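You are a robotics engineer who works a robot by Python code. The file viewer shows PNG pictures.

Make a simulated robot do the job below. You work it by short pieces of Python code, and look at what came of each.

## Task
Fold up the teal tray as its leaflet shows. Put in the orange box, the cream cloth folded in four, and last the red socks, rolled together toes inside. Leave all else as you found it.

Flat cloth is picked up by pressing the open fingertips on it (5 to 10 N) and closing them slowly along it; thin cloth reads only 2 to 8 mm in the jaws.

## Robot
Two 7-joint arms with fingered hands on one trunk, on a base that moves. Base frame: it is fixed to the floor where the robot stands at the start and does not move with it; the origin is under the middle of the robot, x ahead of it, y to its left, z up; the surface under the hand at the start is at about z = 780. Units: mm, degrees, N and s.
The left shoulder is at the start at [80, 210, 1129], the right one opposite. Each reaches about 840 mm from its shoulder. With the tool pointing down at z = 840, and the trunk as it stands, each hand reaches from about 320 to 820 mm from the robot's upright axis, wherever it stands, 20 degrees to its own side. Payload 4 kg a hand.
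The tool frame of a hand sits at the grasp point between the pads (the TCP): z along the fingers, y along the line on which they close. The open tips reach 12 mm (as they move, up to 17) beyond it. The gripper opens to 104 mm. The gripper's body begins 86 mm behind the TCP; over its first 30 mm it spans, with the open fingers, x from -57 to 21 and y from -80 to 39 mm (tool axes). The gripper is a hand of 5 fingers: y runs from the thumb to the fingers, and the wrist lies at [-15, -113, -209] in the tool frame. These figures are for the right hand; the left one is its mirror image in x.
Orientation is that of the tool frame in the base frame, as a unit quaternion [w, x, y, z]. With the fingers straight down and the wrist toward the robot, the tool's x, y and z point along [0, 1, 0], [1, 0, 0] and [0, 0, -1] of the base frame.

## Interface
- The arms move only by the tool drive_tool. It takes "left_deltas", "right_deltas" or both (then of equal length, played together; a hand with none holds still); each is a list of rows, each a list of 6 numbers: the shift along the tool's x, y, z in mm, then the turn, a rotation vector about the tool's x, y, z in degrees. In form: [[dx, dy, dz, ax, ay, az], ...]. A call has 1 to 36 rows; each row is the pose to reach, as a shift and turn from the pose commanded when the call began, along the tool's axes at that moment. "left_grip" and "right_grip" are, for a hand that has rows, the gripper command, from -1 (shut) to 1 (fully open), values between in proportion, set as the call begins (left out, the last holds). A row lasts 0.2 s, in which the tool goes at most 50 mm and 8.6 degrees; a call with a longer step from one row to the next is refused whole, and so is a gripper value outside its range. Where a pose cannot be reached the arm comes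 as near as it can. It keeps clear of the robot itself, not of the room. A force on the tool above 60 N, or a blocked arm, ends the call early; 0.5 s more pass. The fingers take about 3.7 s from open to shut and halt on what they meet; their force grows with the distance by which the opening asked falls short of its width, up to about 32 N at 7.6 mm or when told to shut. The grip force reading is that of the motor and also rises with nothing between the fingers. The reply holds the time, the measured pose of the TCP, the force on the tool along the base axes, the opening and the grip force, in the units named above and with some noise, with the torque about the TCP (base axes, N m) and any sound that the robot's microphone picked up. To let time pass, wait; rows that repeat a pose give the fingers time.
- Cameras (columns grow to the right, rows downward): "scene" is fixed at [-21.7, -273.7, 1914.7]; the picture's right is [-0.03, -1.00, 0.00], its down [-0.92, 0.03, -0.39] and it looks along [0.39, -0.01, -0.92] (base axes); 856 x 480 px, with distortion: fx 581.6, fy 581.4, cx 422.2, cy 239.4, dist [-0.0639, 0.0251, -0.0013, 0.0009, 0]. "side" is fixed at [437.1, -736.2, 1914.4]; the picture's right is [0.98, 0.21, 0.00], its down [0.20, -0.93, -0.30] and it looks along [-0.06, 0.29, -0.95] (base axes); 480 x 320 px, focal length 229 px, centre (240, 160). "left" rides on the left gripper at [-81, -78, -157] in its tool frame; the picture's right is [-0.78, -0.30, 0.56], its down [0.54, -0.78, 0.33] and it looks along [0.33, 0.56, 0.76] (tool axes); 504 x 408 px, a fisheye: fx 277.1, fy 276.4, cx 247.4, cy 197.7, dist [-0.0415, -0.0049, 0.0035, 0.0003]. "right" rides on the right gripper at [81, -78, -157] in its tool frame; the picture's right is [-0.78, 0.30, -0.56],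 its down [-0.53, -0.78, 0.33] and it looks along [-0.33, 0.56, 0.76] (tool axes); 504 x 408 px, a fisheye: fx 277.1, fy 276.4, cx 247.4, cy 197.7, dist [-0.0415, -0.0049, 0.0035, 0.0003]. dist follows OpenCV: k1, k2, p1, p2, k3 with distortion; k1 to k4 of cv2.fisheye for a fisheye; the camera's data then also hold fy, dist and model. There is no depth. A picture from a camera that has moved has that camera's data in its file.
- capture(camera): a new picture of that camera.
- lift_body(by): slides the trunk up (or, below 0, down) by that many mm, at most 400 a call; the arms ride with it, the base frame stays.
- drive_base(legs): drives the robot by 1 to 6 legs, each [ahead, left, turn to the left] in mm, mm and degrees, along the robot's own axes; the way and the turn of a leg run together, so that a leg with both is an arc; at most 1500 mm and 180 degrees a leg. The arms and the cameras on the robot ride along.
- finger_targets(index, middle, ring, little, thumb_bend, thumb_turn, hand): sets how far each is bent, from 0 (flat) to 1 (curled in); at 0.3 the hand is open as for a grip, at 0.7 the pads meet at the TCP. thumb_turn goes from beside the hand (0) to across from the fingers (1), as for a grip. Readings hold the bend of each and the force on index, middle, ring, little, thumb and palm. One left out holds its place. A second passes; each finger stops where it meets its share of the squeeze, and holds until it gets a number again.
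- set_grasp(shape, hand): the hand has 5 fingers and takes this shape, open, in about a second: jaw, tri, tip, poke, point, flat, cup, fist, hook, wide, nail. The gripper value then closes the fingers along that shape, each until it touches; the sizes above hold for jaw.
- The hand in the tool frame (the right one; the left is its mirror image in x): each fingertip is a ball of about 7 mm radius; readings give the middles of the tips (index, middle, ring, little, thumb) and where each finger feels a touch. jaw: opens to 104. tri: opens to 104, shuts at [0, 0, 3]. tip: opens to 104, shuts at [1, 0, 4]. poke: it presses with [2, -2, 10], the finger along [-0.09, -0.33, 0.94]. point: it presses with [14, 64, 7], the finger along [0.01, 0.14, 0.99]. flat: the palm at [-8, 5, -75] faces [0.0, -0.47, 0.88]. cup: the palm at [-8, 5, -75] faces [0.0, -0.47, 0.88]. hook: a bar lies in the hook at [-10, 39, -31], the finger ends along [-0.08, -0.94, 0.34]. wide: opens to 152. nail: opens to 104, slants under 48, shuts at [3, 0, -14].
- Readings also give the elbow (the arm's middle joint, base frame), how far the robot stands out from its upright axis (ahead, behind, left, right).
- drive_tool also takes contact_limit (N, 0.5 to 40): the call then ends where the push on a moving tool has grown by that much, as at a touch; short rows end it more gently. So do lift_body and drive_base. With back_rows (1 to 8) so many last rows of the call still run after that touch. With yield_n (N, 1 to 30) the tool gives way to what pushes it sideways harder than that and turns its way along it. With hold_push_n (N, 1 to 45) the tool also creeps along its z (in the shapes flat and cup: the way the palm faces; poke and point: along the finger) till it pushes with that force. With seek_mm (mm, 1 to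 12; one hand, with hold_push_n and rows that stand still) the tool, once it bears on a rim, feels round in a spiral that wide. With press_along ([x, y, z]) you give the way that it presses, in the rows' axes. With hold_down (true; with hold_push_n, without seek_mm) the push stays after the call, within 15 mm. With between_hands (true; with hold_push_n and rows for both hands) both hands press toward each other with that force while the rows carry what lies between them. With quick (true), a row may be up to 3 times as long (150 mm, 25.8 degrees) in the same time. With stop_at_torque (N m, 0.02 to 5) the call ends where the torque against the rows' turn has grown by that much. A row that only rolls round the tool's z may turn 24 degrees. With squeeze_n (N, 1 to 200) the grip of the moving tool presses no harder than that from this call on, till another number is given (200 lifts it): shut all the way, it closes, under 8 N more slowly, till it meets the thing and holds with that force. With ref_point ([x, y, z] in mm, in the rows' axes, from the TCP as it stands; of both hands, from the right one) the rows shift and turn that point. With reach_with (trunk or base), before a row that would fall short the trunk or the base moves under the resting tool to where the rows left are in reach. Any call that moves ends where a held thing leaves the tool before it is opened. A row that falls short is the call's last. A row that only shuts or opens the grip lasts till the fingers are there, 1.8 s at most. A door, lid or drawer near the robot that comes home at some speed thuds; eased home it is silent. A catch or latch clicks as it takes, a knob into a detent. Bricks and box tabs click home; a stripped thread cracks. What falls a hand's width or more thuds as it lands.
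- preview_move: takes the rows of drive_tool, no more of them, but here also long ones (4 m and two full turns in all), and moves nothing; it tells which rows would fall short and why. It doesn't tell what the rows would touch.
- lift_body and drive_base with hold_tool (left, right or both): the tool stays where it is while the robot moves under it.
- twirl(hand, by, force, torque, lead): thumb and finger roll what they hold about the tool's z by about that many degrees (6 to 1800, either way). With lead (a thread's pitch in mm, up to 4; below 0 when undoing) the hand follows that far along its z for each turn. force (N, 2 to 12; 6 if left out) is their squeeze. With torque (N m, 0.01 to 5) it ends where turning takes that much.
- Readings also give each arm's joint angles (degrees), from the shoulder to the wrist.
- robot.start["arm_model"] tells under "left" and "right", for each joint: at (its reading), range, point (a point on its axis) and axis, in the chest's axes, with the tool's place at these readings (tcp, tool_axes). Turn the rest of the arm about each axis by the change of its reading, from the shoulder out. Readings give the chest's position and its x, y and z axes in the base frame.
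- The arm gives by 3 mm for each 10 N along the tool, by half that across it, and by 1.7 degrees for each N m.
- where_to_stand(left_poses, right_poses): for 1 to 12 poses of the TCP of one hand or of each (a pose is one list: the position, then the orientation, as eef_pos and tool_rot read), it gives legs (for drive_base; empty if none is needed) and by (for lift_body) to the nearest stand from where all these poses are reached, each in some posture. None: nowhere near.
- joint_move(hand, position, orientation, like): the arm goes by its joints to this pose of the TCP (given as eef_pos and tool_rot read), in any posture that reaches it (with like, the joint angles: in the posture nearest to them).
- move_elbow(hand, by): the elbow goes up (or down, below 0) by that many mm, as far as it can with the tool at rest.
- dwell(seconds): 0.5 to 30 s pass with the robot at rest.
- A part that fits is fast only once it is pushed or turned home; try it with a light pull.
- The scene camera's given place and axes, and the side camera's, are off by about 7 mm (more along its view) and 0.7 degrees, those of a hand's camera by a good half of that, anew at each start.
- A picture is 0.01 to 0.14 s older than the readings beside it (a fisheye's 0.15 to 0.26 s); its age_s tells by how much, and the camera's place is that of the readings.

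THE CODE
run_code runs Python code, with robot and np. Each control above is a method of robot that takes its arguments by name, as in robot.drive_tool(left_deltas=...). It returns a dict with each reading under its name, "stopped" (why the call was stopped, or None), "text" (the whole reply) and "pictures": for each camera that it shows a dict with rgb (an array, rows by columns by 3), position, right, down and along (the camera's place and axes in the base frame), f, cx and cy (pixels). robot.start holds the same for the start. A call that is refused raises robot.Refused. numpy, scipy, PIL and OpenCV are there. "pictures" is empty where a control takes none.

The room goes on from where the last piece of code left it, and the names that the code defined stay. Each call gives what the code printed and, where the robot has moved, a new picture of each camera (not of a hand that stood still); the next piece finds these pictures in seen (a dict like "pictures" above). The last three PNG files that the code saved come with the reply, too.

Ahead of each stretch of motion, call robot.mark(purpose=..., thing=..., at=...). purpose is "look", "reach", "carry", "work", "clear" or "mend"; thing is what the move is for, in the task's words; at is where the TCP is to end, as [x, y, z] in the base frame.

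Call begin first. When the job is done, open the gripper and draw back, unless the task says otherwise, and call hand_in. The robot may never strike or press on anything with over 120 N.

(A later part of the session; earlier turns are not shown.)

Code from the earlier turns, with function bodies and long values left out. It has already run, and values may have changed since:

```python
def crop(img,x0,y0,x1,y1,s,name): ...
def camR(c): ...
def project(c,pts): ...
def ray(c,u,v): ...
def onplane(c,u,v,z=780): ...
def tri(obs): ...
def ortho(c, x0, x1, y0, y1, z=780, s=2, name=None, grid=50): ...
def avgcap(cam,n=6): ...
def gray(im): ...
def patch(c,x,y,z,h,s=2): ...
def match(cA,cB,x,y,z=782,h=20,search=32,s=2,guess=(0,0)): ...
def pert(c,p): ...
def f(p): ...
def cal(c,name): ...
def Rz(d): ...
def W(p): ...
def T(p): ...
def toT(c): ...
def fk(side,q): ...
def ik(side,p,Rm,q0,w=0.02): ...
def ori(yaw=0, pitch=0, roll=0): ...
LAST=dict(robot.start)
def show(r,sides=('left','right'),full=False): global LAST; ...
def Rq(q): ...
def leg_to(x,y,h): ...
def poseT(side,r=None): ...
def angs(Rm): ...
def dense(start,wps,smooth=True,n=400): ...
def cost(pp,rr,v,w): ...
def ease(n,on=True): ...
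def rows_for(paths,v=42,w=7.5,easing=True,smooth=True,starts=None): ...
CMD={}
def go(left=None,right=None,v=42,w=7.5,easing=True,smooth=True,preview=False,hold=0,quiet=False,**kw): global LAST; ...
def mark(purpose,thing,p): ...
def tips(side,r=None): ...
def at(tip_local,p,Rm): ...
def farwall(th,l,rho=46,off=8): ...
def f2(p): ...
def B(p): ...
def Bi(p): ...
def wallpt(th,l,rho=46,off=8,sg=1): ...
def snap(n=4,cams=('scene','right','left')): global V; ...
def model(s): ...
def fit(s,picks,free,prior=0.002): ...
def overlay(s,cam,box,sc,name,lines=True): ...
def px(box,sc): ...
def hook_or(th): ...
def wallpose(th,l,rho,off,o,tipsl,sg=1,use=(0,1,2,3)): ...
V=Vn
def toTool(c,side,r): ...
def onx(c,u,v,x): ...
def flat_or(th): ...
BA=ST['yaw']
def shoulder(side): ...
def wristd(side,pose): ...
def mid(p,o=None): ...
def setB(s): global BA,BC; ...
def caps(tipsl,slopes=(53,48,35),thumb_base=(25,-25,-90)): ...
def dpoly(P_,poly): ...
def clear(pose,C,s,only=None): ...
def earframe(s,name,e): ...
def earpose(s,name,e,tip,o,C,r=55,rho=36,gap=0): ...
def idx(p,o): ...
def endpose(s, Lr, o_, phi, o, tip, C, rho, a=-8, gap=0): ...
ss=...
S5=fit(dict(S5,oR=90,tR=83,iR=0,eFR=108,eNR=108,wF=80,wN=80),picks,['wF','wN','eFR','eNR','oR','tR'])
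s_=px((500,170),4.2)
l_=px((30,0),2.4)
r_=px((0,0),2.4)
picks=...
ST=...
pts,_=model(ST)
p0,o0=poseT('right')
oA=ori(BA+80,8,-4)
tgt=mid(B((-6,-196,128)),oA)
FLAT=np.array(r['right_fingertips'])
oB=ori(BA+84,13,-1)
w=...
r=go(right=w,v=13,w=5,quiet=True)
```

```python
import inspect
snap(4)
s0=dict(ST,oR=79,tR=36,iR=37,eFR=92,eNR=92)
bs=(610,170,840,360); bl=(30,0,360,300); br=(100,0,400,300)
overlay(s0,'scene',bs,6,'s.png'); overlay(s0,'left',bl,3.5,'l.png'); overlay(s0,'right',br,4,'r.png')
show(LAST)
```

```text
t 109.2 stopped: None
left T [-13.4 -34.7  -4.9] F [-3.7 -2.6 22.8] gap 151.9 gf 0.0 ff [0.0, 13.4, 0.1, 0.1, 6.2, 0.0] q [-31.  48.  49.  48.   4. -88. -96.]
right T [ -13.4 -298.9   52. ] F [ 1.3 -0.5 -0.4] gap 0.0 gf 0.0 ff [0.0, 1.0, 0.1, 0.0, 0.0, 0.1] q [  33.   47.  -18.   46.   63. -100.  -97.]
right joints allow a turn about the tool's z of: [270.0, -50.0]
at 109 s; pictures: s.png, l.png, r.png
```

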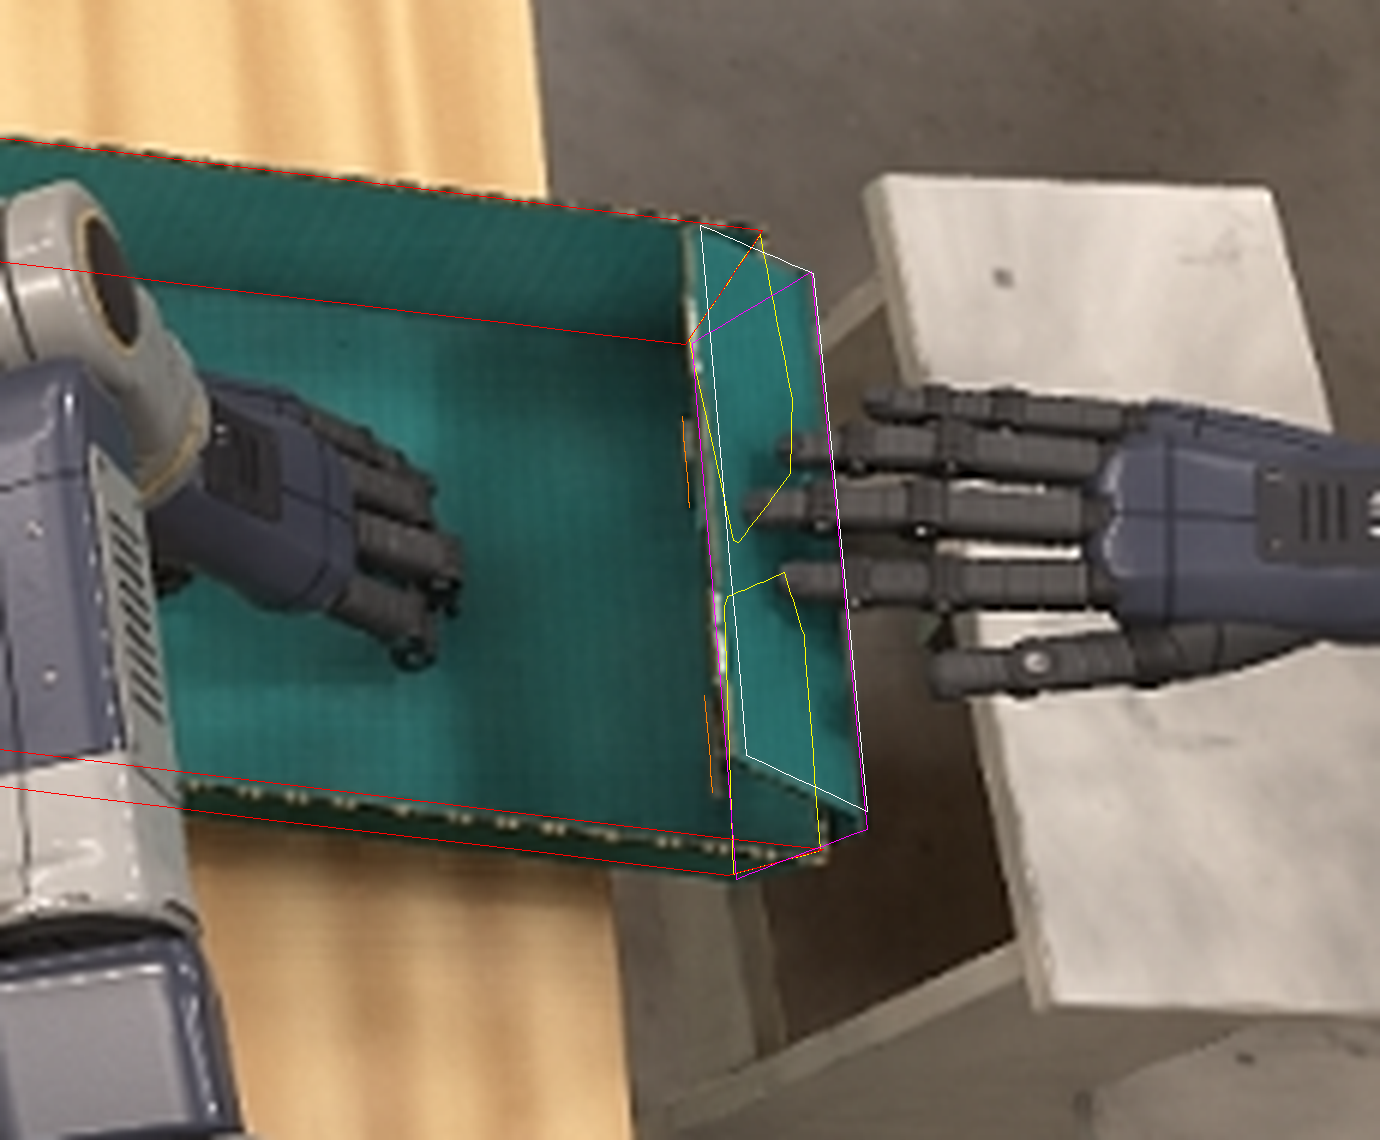

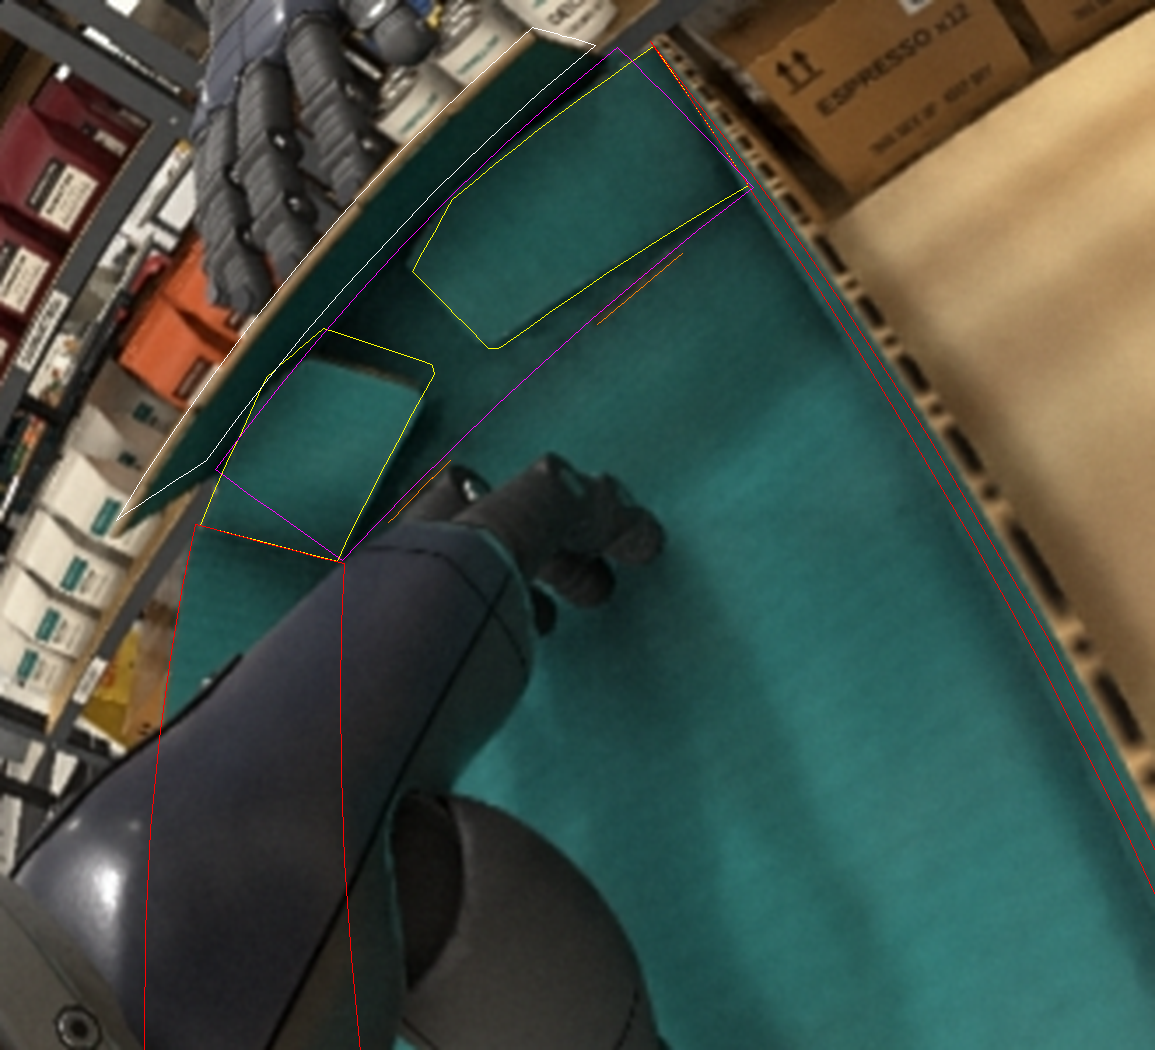

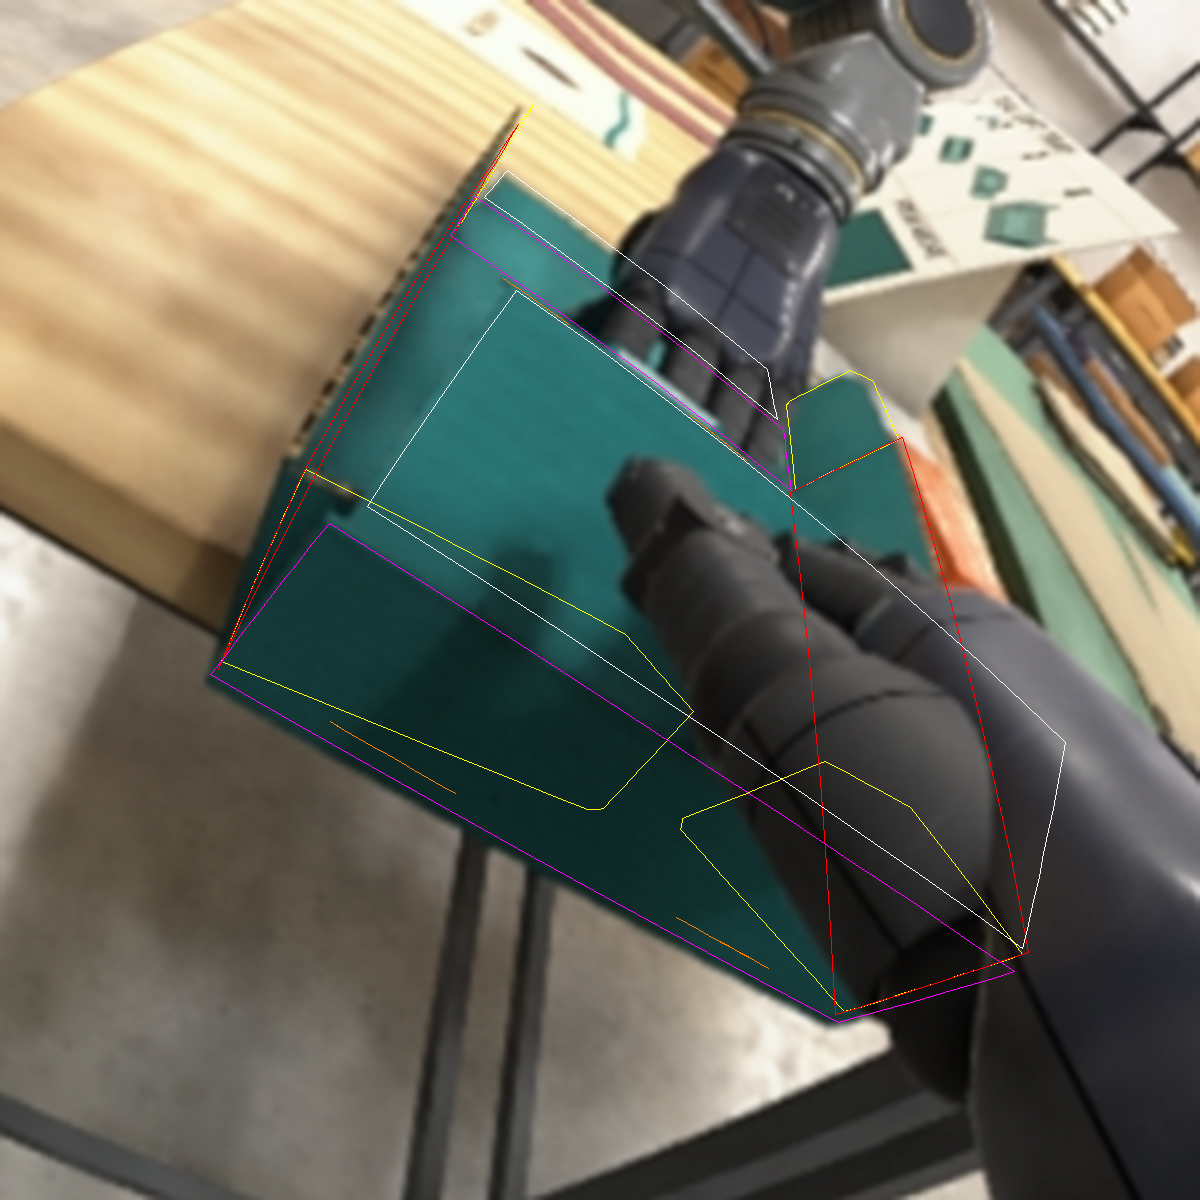

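```python
ps=px(bs,6); pl=px(bl,3.5); pr=px(br,4)
picks=[('scene','iFR',ps(688,226)),('scene','iNR',ps(735,755)),('scene','oFR',ps(812,272)),('scene','oNR',ps(866,826)),('scene','wFR',ps(766,234)),('scene','wNR',ps(826,856)),
('left','iFR',pl(116,532)),('left','iNR',pl(538,32)),('left','eFR3',pl(312,352)),('left','eFR2',pl(422,380)),('left','eNR3',pl(412,272)),('left','eNR2',pl(490,348)),
('right','iNR',pr(512,280)),('right','wNR',pr(296,456))]
s1=fit(s0,picks,['oR','tR','eFR','eNR','wF','wN'])
overlay(s1,'scene',bs,6,'s.png'); overlay(s1,'left',bl,3.5,'l.png')
pts,_=model(s1)
for k in ['oFR','tFR','iFR','eFR2','eFR3','eFR4','eFR5','eNR2','eNR3','eNR4','eNR5']: print(k,np.round(Bi(pts[k]),1))
print(np.round([Bi(t) for t in tips('right')],1))
```

```text
{'oR': 80.9, 'tR': 35.9, 'eFR': 98.4, 'eNR': 95.8, 'wF': 73.2, 'wN': 79.2} res [0.3 0.1 1.3 1.1 1.7 0.6 0.9 0.5 1.  1.  0.7 1.7 2.5 0.8]
oFR [ 102.5 -157.6   63.2]
tFR [  98.5 -154.7   69. ]
iFR [  95.5 -100.    95.9]
eFR2 [  11.3 -130.9   33.4]
eFR3 [  22.6 -130.9   70.7]
eFR4 [  48.5 -134.4   74.4]
eFR5 [ 118.9 -145.    57.9]
eNR2 [  -7.9 -135.1   24. ]
eNR3 [ -15.2 -135.1   62.3]
eNR4 [ -40.7 -137.6   68.6]
eNR5 [-112.9 -145.    59.4]
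[[ -30.5 -129.3   90.1]
 [  -5.7 -117.9   91.8]
 [  15.4 -129.5   95. ]
 [  34.1 -156.8   99.5]
 [ -62.8 -166.9  106.2]]
at 109 s; pictures: s.png, l.png
```

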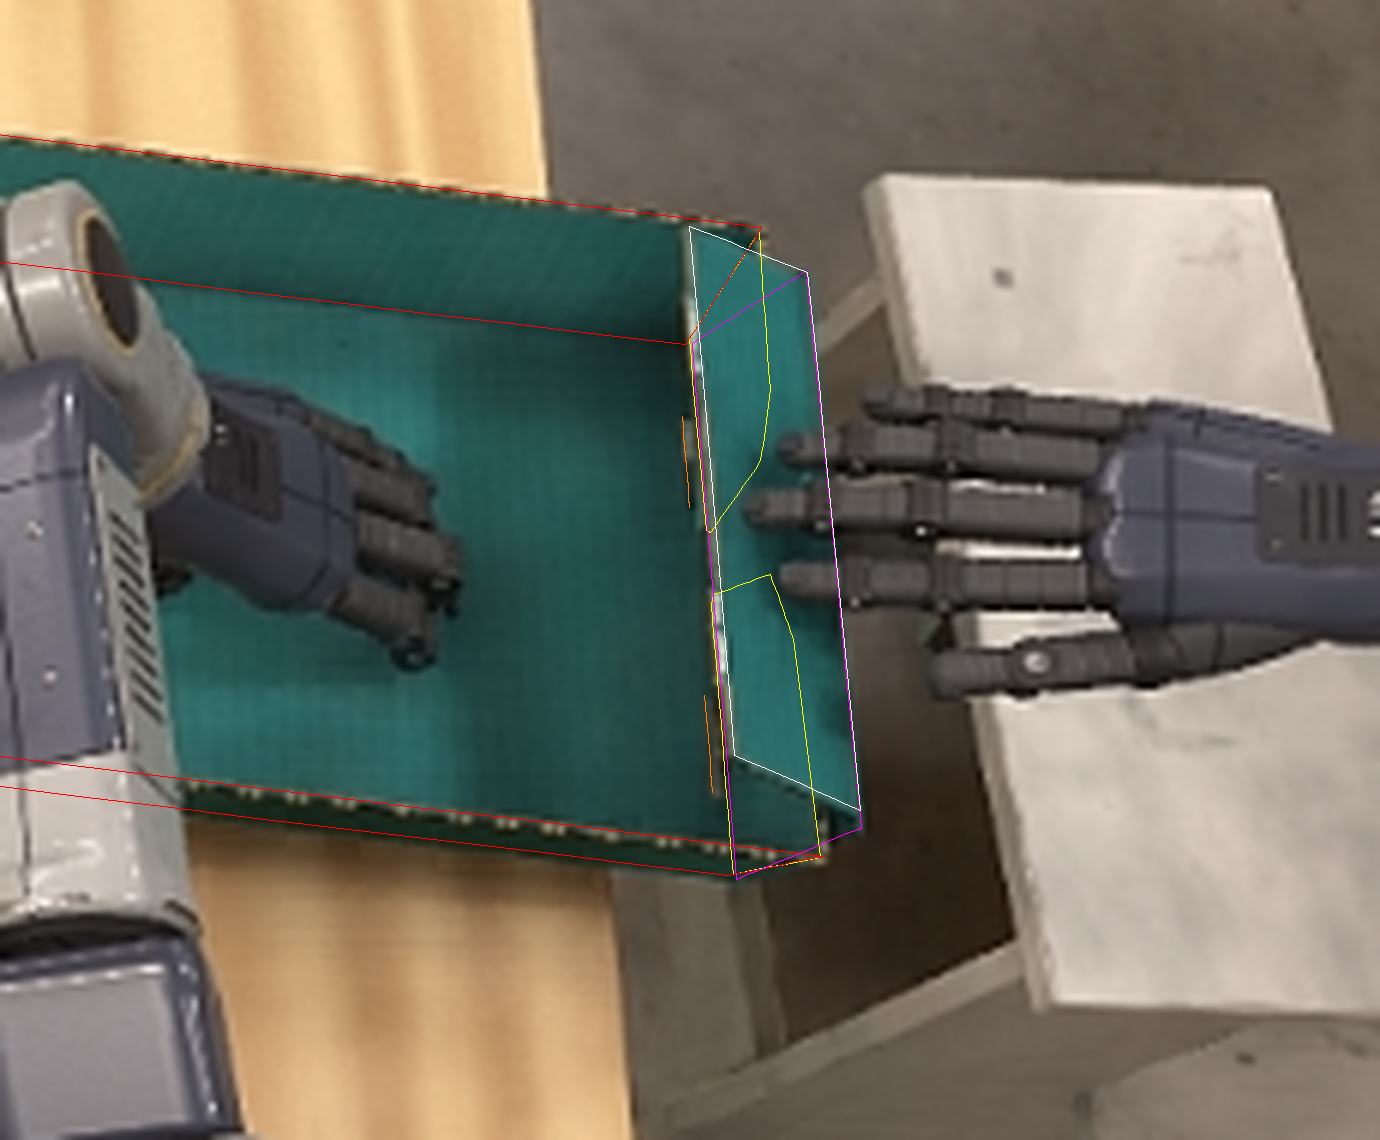

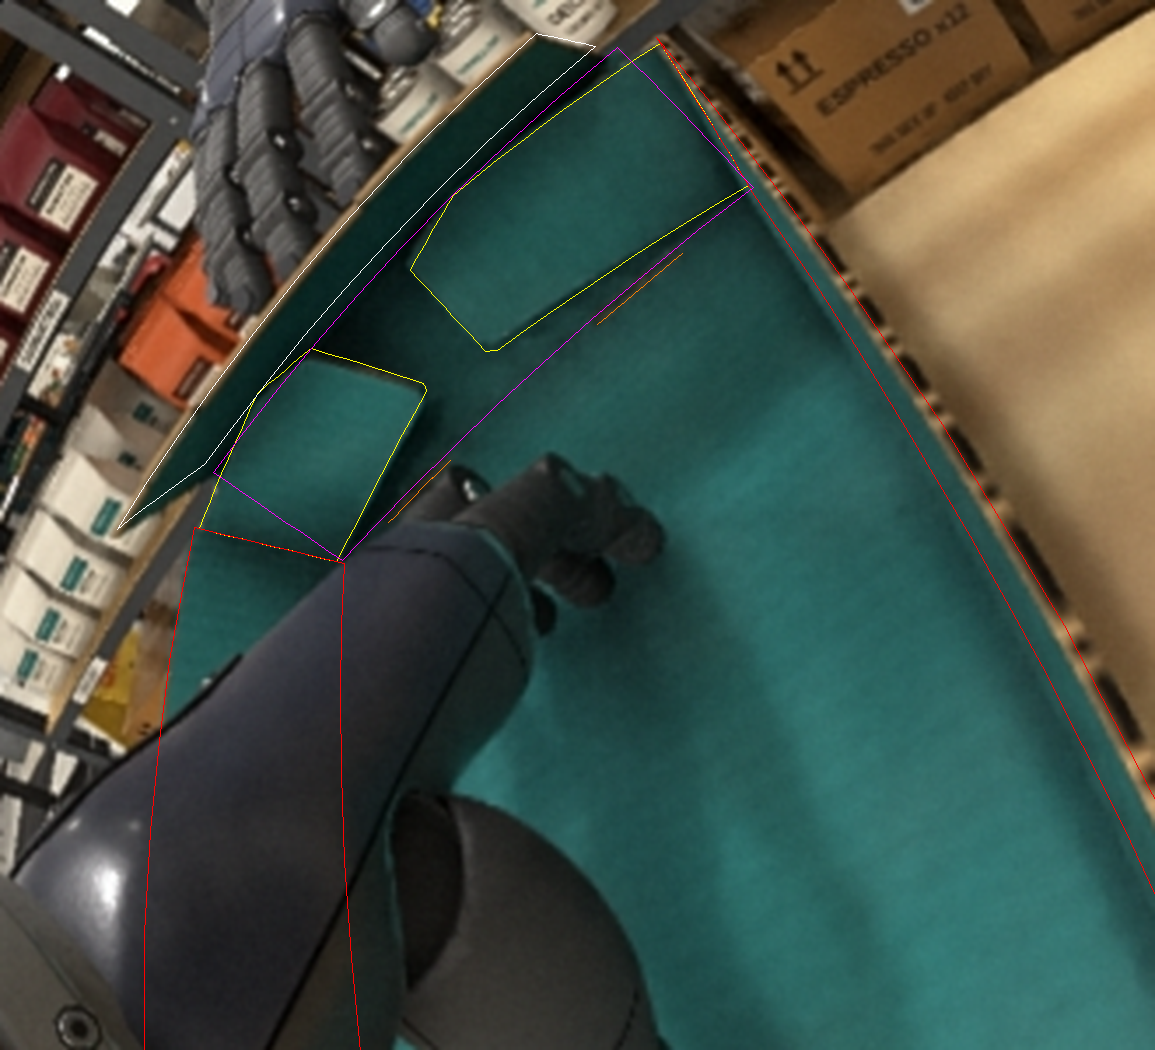

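```python
ST.update({k:s1[k] for k in('oR','tR','iR','eFR','eNR','wF','wN')})
path=[mid(B([-6,-115.5,88,]),ori(BA+84,13,-1)),mid(B([-6,-112,78]),ori(BA+84,11,-1)),mid(B([-6,-111,67]),ori(BA+84,8,-1)),mid(B([-6,-112,56]),ori(BA+84,4,-1)),mid(B([-6,-113,47]),ori(BA+84,0,-1))]
mark('work','teal tray: right inner wall',path[-1][0])
r=go(right=path,v=8,hold=2,contact_limit=12)
print(np.round([Bi(t) for t in tips('right')],1))
CMD['right']=path[-1] if r['stopped'] is None else CMD.get('right')
if CMD['right'] is None: CMD.pop('right')
snap(4)
s0=dict(ST,oR=84,tR=58,iR=58,eFR=96,eNR=95,wF=88,wN=88)
overlay(s0,'scene',bs,6,'s.png'); overlay(s0,'left',bl,3.5,'l.png'); overlay(s0,'right',br,4,'r.png')
```

```text
t 111.3 stopped: None
right T [ -13.1 -297.1   35.7] F [-4.3  0.2  5.6] gap 96.0 gf 0.2 ff [0.1, 4.2, 2.1, 0.1, 0.0, 0.1] q [ 31.  46. -22.  51.  55. -97. -93.]
right joints allow a turn about the tool's z of: [260.0, -60.0]
[[ -30.3 -117.2   63.9]
 [  -6.6 -107.4   57.7]
 [  15.3 -118.2   60.8]
 [  35.1 -144.4   72.1]
 [ -62.  -154.8   79.8]]
at 111 s; pictures: scene, right, side, s.png, l.png, r.png
```

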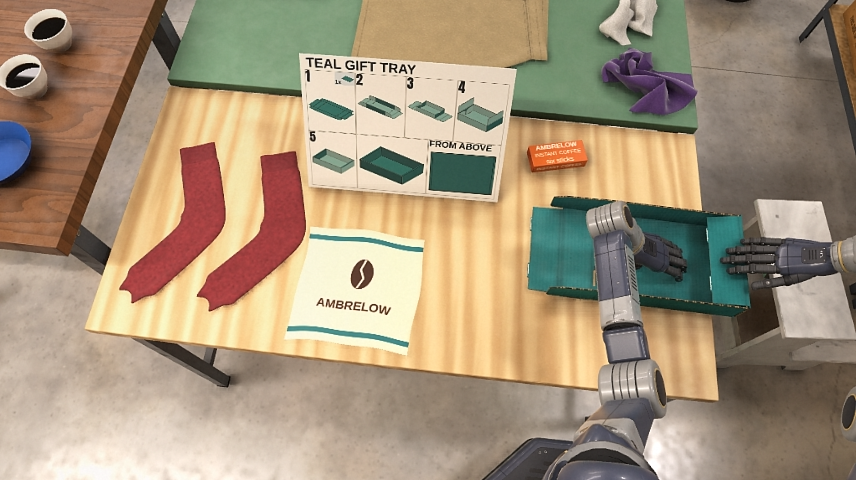

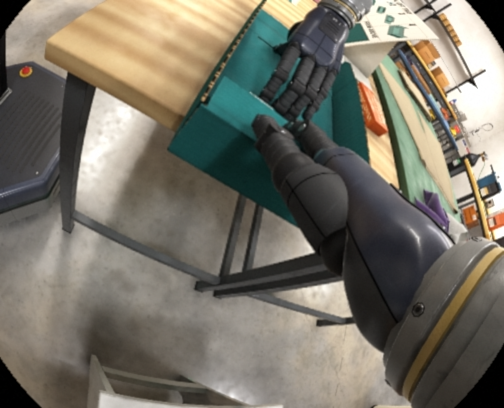

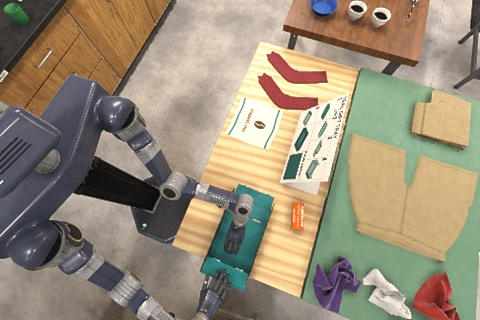

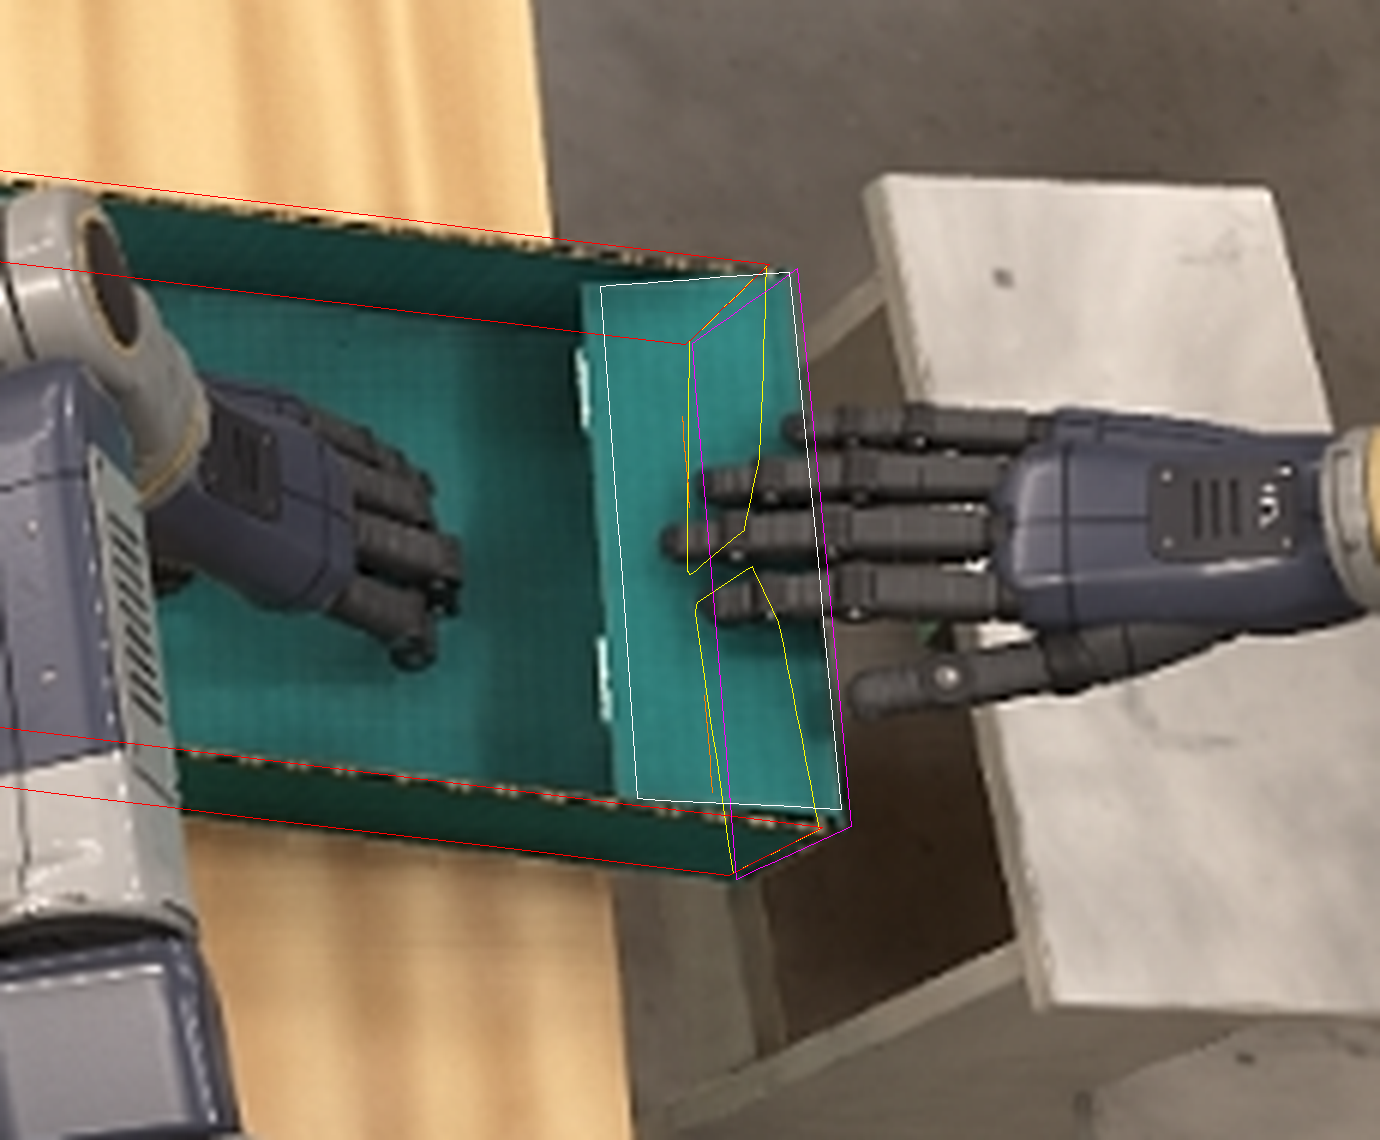

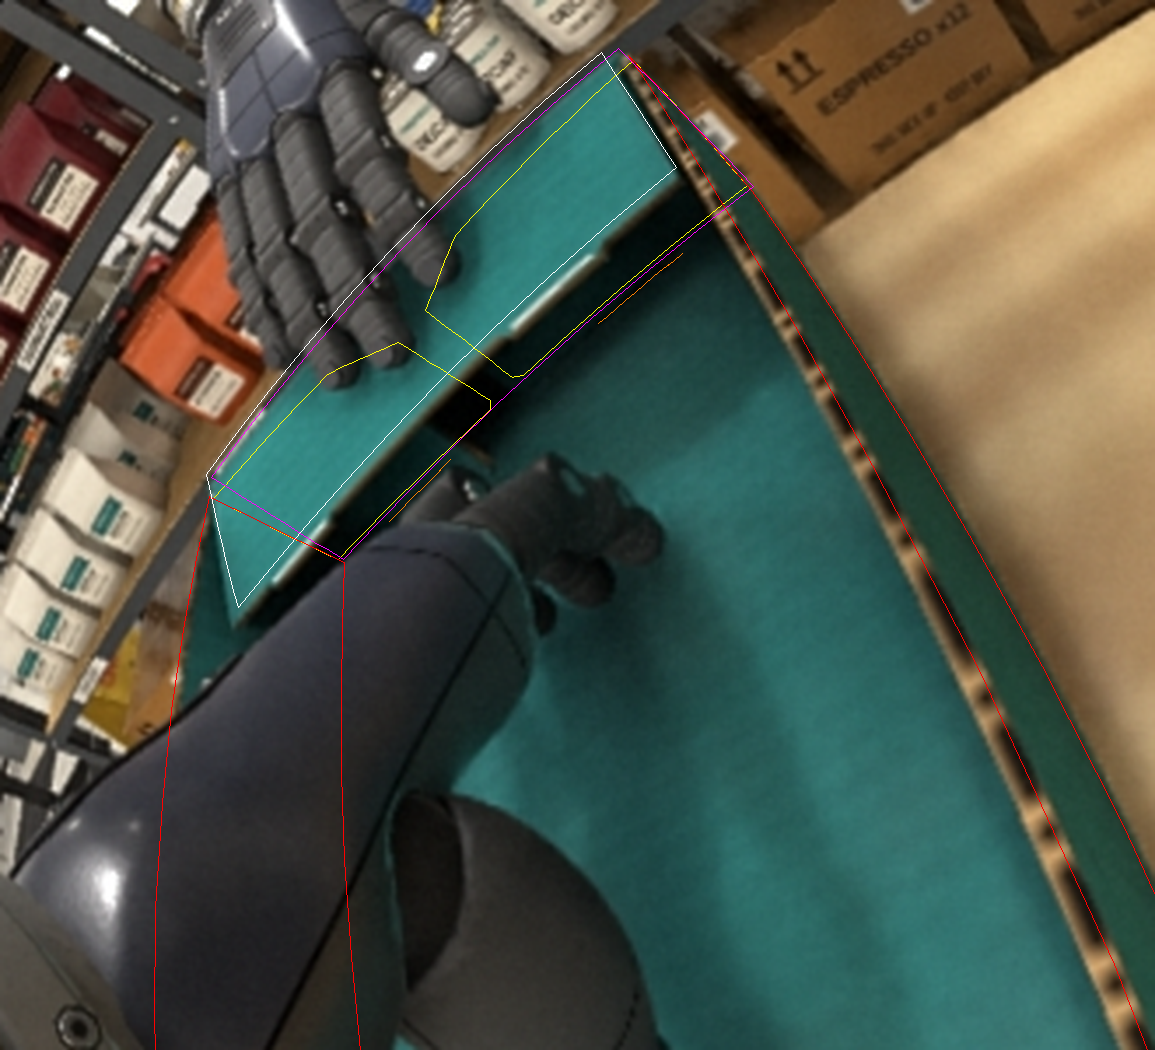

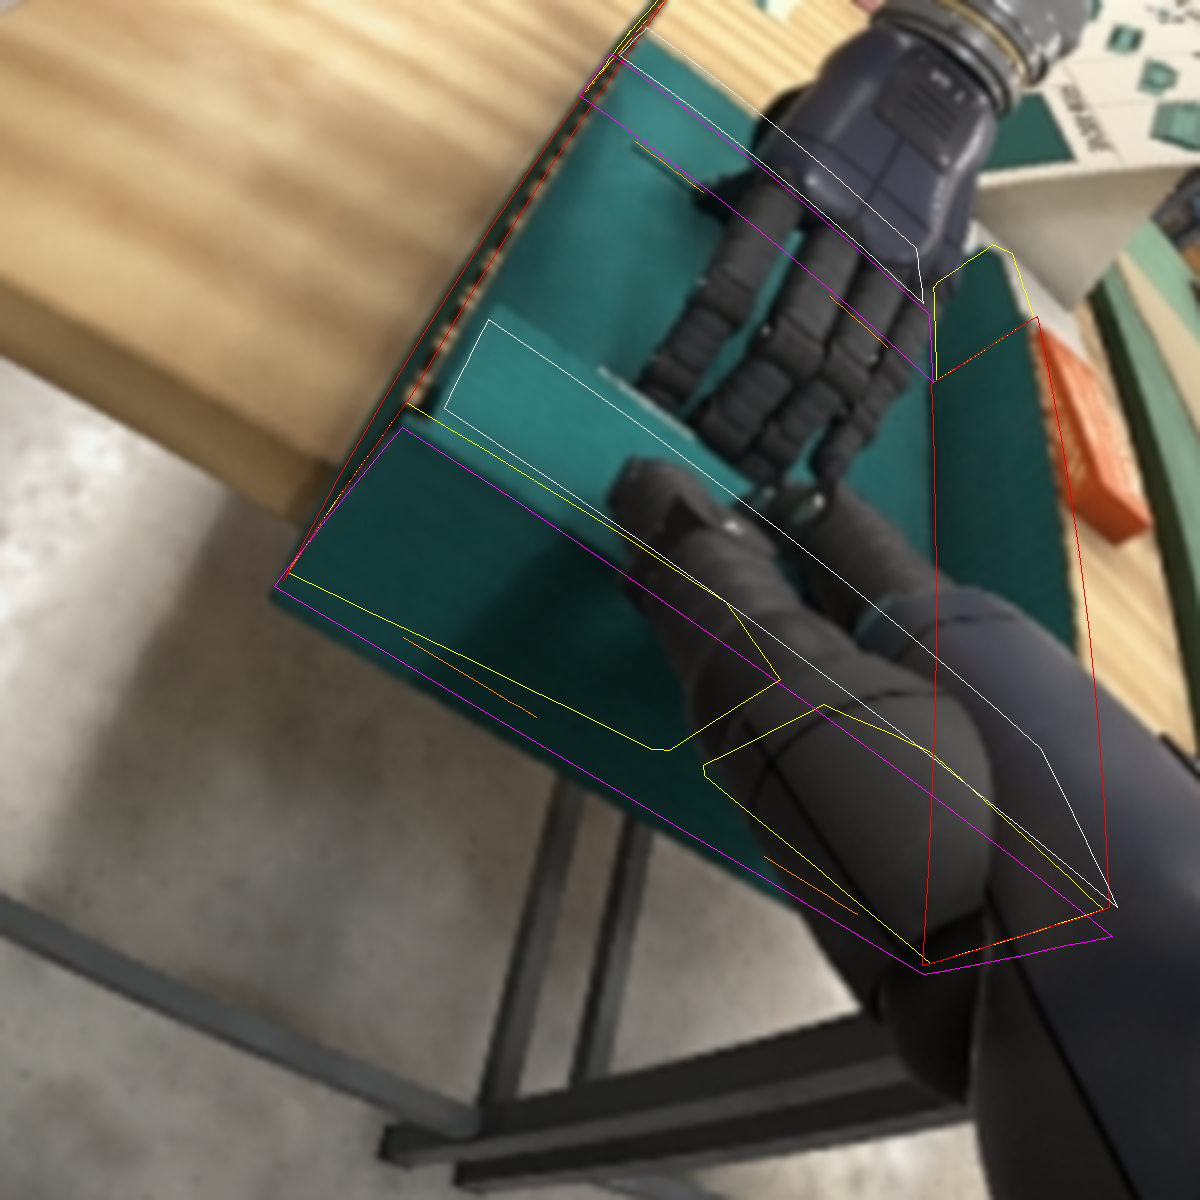

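```python
picks=[('scene','iFR',ps(581,285)),('scene','iNR',ps(617,797)),('scene','wFR',ps(768,272)),('scene','wNR',ps(822,828)),('scene','oNR',ps(843,826)),
('left','iFR',pl(236,628)),('left','iNR',pl(684,182)),('left','eFR1',pl(490,464)),
('right','iNR',pr(500,304)),('right','wNR',pr(408,404))]
s1=fit(s0,picks,['oR','tR','eFR','wF','wN'])
b2=(110,30,260,190)
im=V['left']['rgb'].astype(float); g=(255*(im/255)**0.55).astype(np.uint8); Vb=V['left']['rgb']; V['left']['rgb']=g
overlay(s1,'left',b2,7,'l.png'); overlay(s1,'left',b2,7,'l2.png',lines=False); V['left']['rgb']=Vb
pts,_=model(s1)
for k in ['oFR','tFR','iFR','eFR1','eFR2','eFR3','eFR4','eFR5','eNR2','eNR3','eNR4','eNR5']: print(k,np.round(Bi(pts[k]),1))
print(s1['oR']+s1['tR']+s1['iR']-180)
```

```text
{'oR': 90.6, 'tR': 52.1, 'eFR': 110.0, 'wF': 89.9, 'wN': 87.8} res [0.3 0.3 0.7 0.1 2.9 1.1 0.9 0.2 0.7 2.3]
oFR [ 102.5 -146.8   64. ]
tFR [  98.5 -141.6   67.9]
iFR [ 95.5 -84.6  46.3]
eFR1 [  13.2 -112.9    3.7]
eFR2 [  10.3 -111.9    6.2]
eFR3 [  10.4 -111.9   45.2]
eFR4 [  33.  -120.1   56.1]
eFR5 [ 101.6 -145.    60.5]
eNR2 [  -5.2 -136.5    9.6]
eNR3 [  -6.6 -136.5   48.6]
eNR4 [ -30.9 -138.6   58.7]
eNR5 [-103.8 -145.    60.4]
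20.688646681385904
at 111 s; pictures: l.png, l2.png
```

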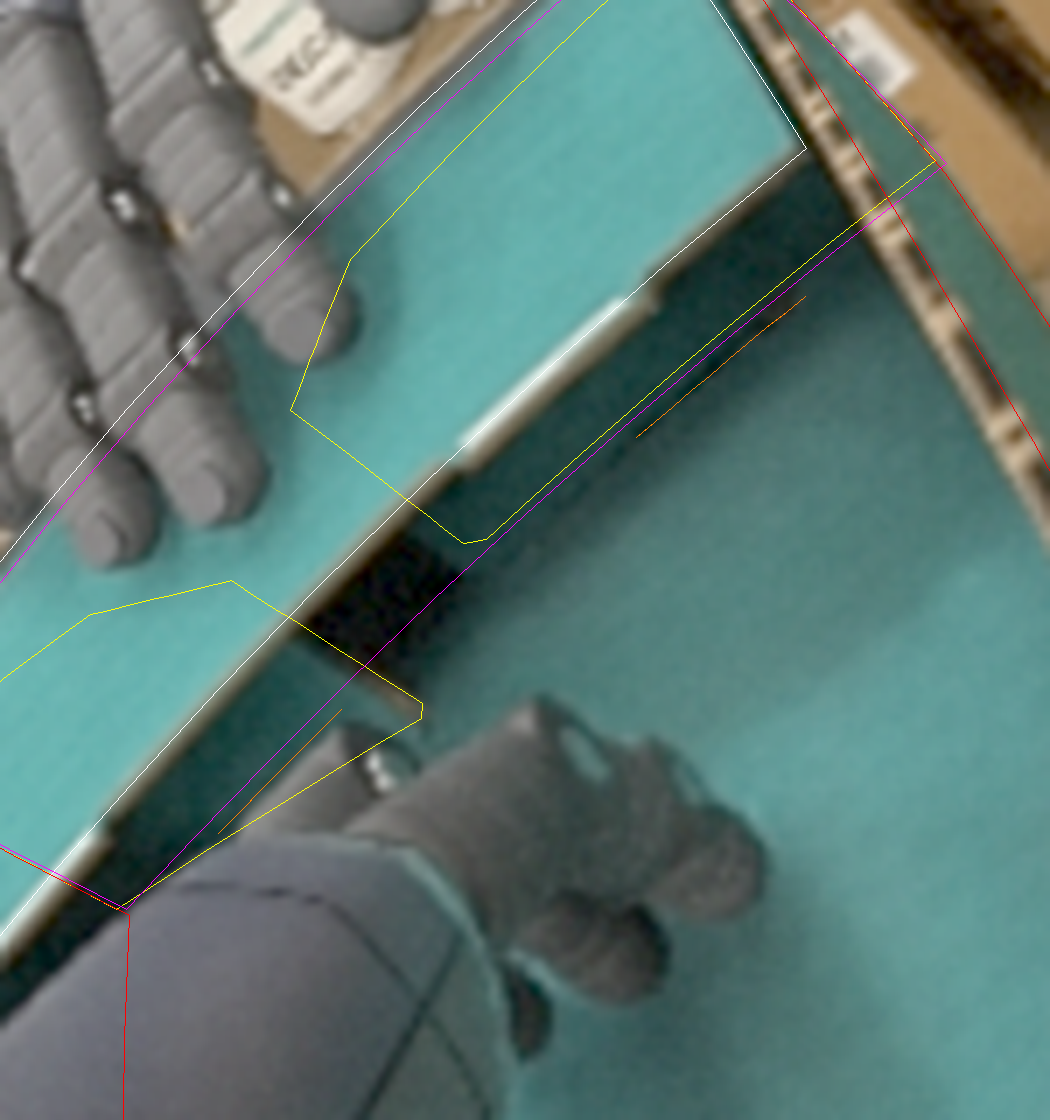

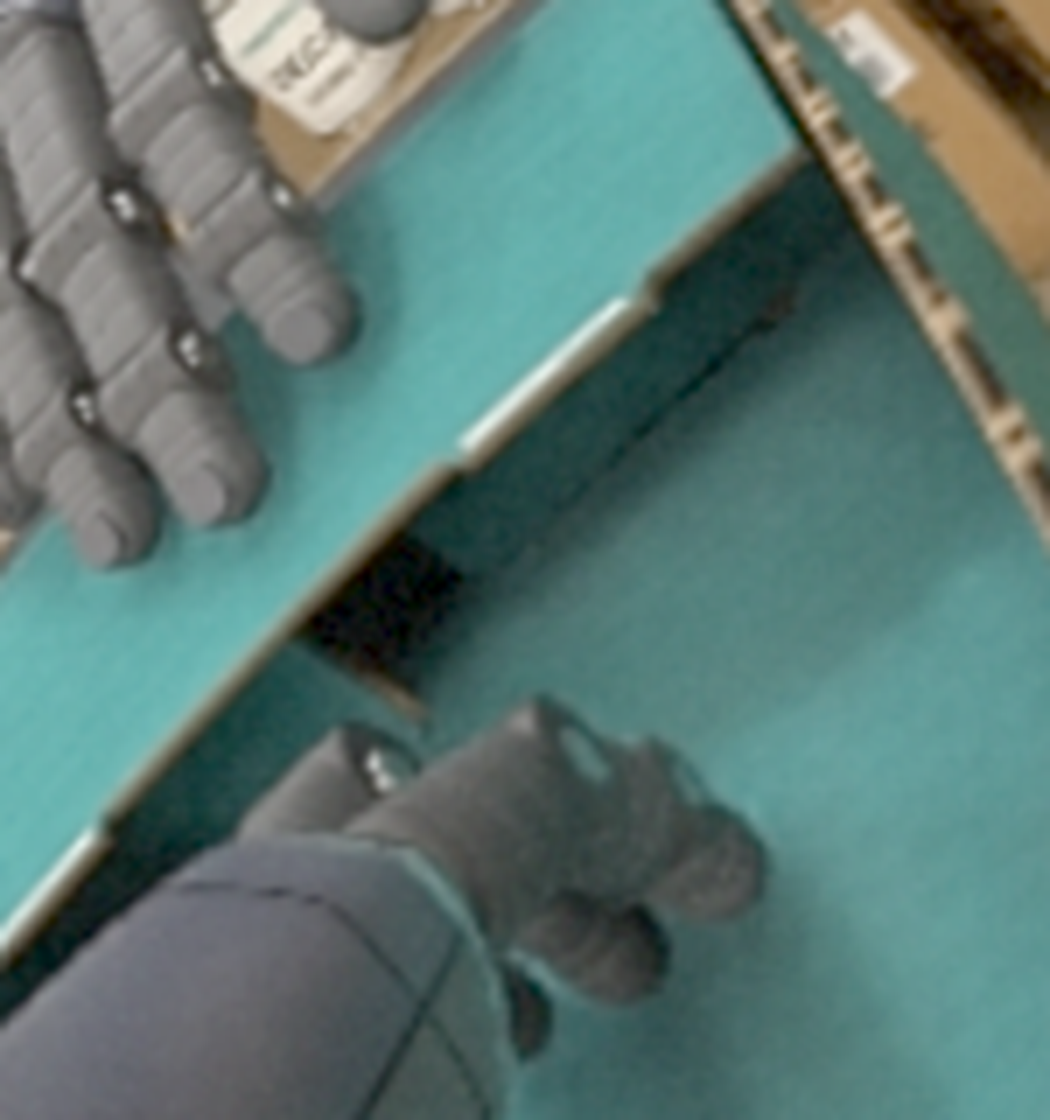

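```python
ST.update({k:s1[k] for k in('oR','tR','iR','eFR','eNR','wF','wN')})
P=lambda l,z,p: mid(B([-6,l,z]),ori(BA+84,p,-1))
mark('mend','teal tray: free the far right ear',P(-114,44,-5)[0])
r=go(right=[P(-112.5,55,0),P(-112,63,-1),P(-113,53,-3),P(-114,44,-6)],v=7,hold=2,contact_limit=12,smooth=False)
if r['stopped'] is None: CMD['right']=P(-114,44,-6)
print(np.round([Bi(t) for t in tips('right')],1))
snap(4)
def gam(cam,s,box,sc,name,lines=True,g=0.6):
    Vb=V[cam]['rgb']; V[cam]['rgb']=(255*(Vb/255.)**g).astype(np.uint8); overlay(s,cam,box,sc,name,lines); V[cam]['rgb']=Vb
s0=dict(ST,oR=90,tR=58,iR=58,eFR=105)
overlay(s0,'scene',bs,6,'s.png'); gam('left',s0,(70,10,270,210),6,'l.png')
```

```text
t 113.5 stopped: None
right T [ -13.7 -300.2   44.3] F [-2.6 -0.2  8.9] gap 96.0 gf 0.1 ff [0.2, 6.2, 0.3, 0.1, 0.0, 0.1] q [ 31.  46. -24.  56.  50. -98. -88.]
right joints allow a turn about the tool's z of: [250.0, -70.0]
[[ -29.9 -117.5   59.3]
 [  -6.6 -109.9   54.2]
 [  14.2 -121.5   59.1]
 [  35.2 -144.2   72.9]
 [ -61.9 -153.    82.2]]
at 114 s; pictures: scene, right, side, s.png, l.png
```

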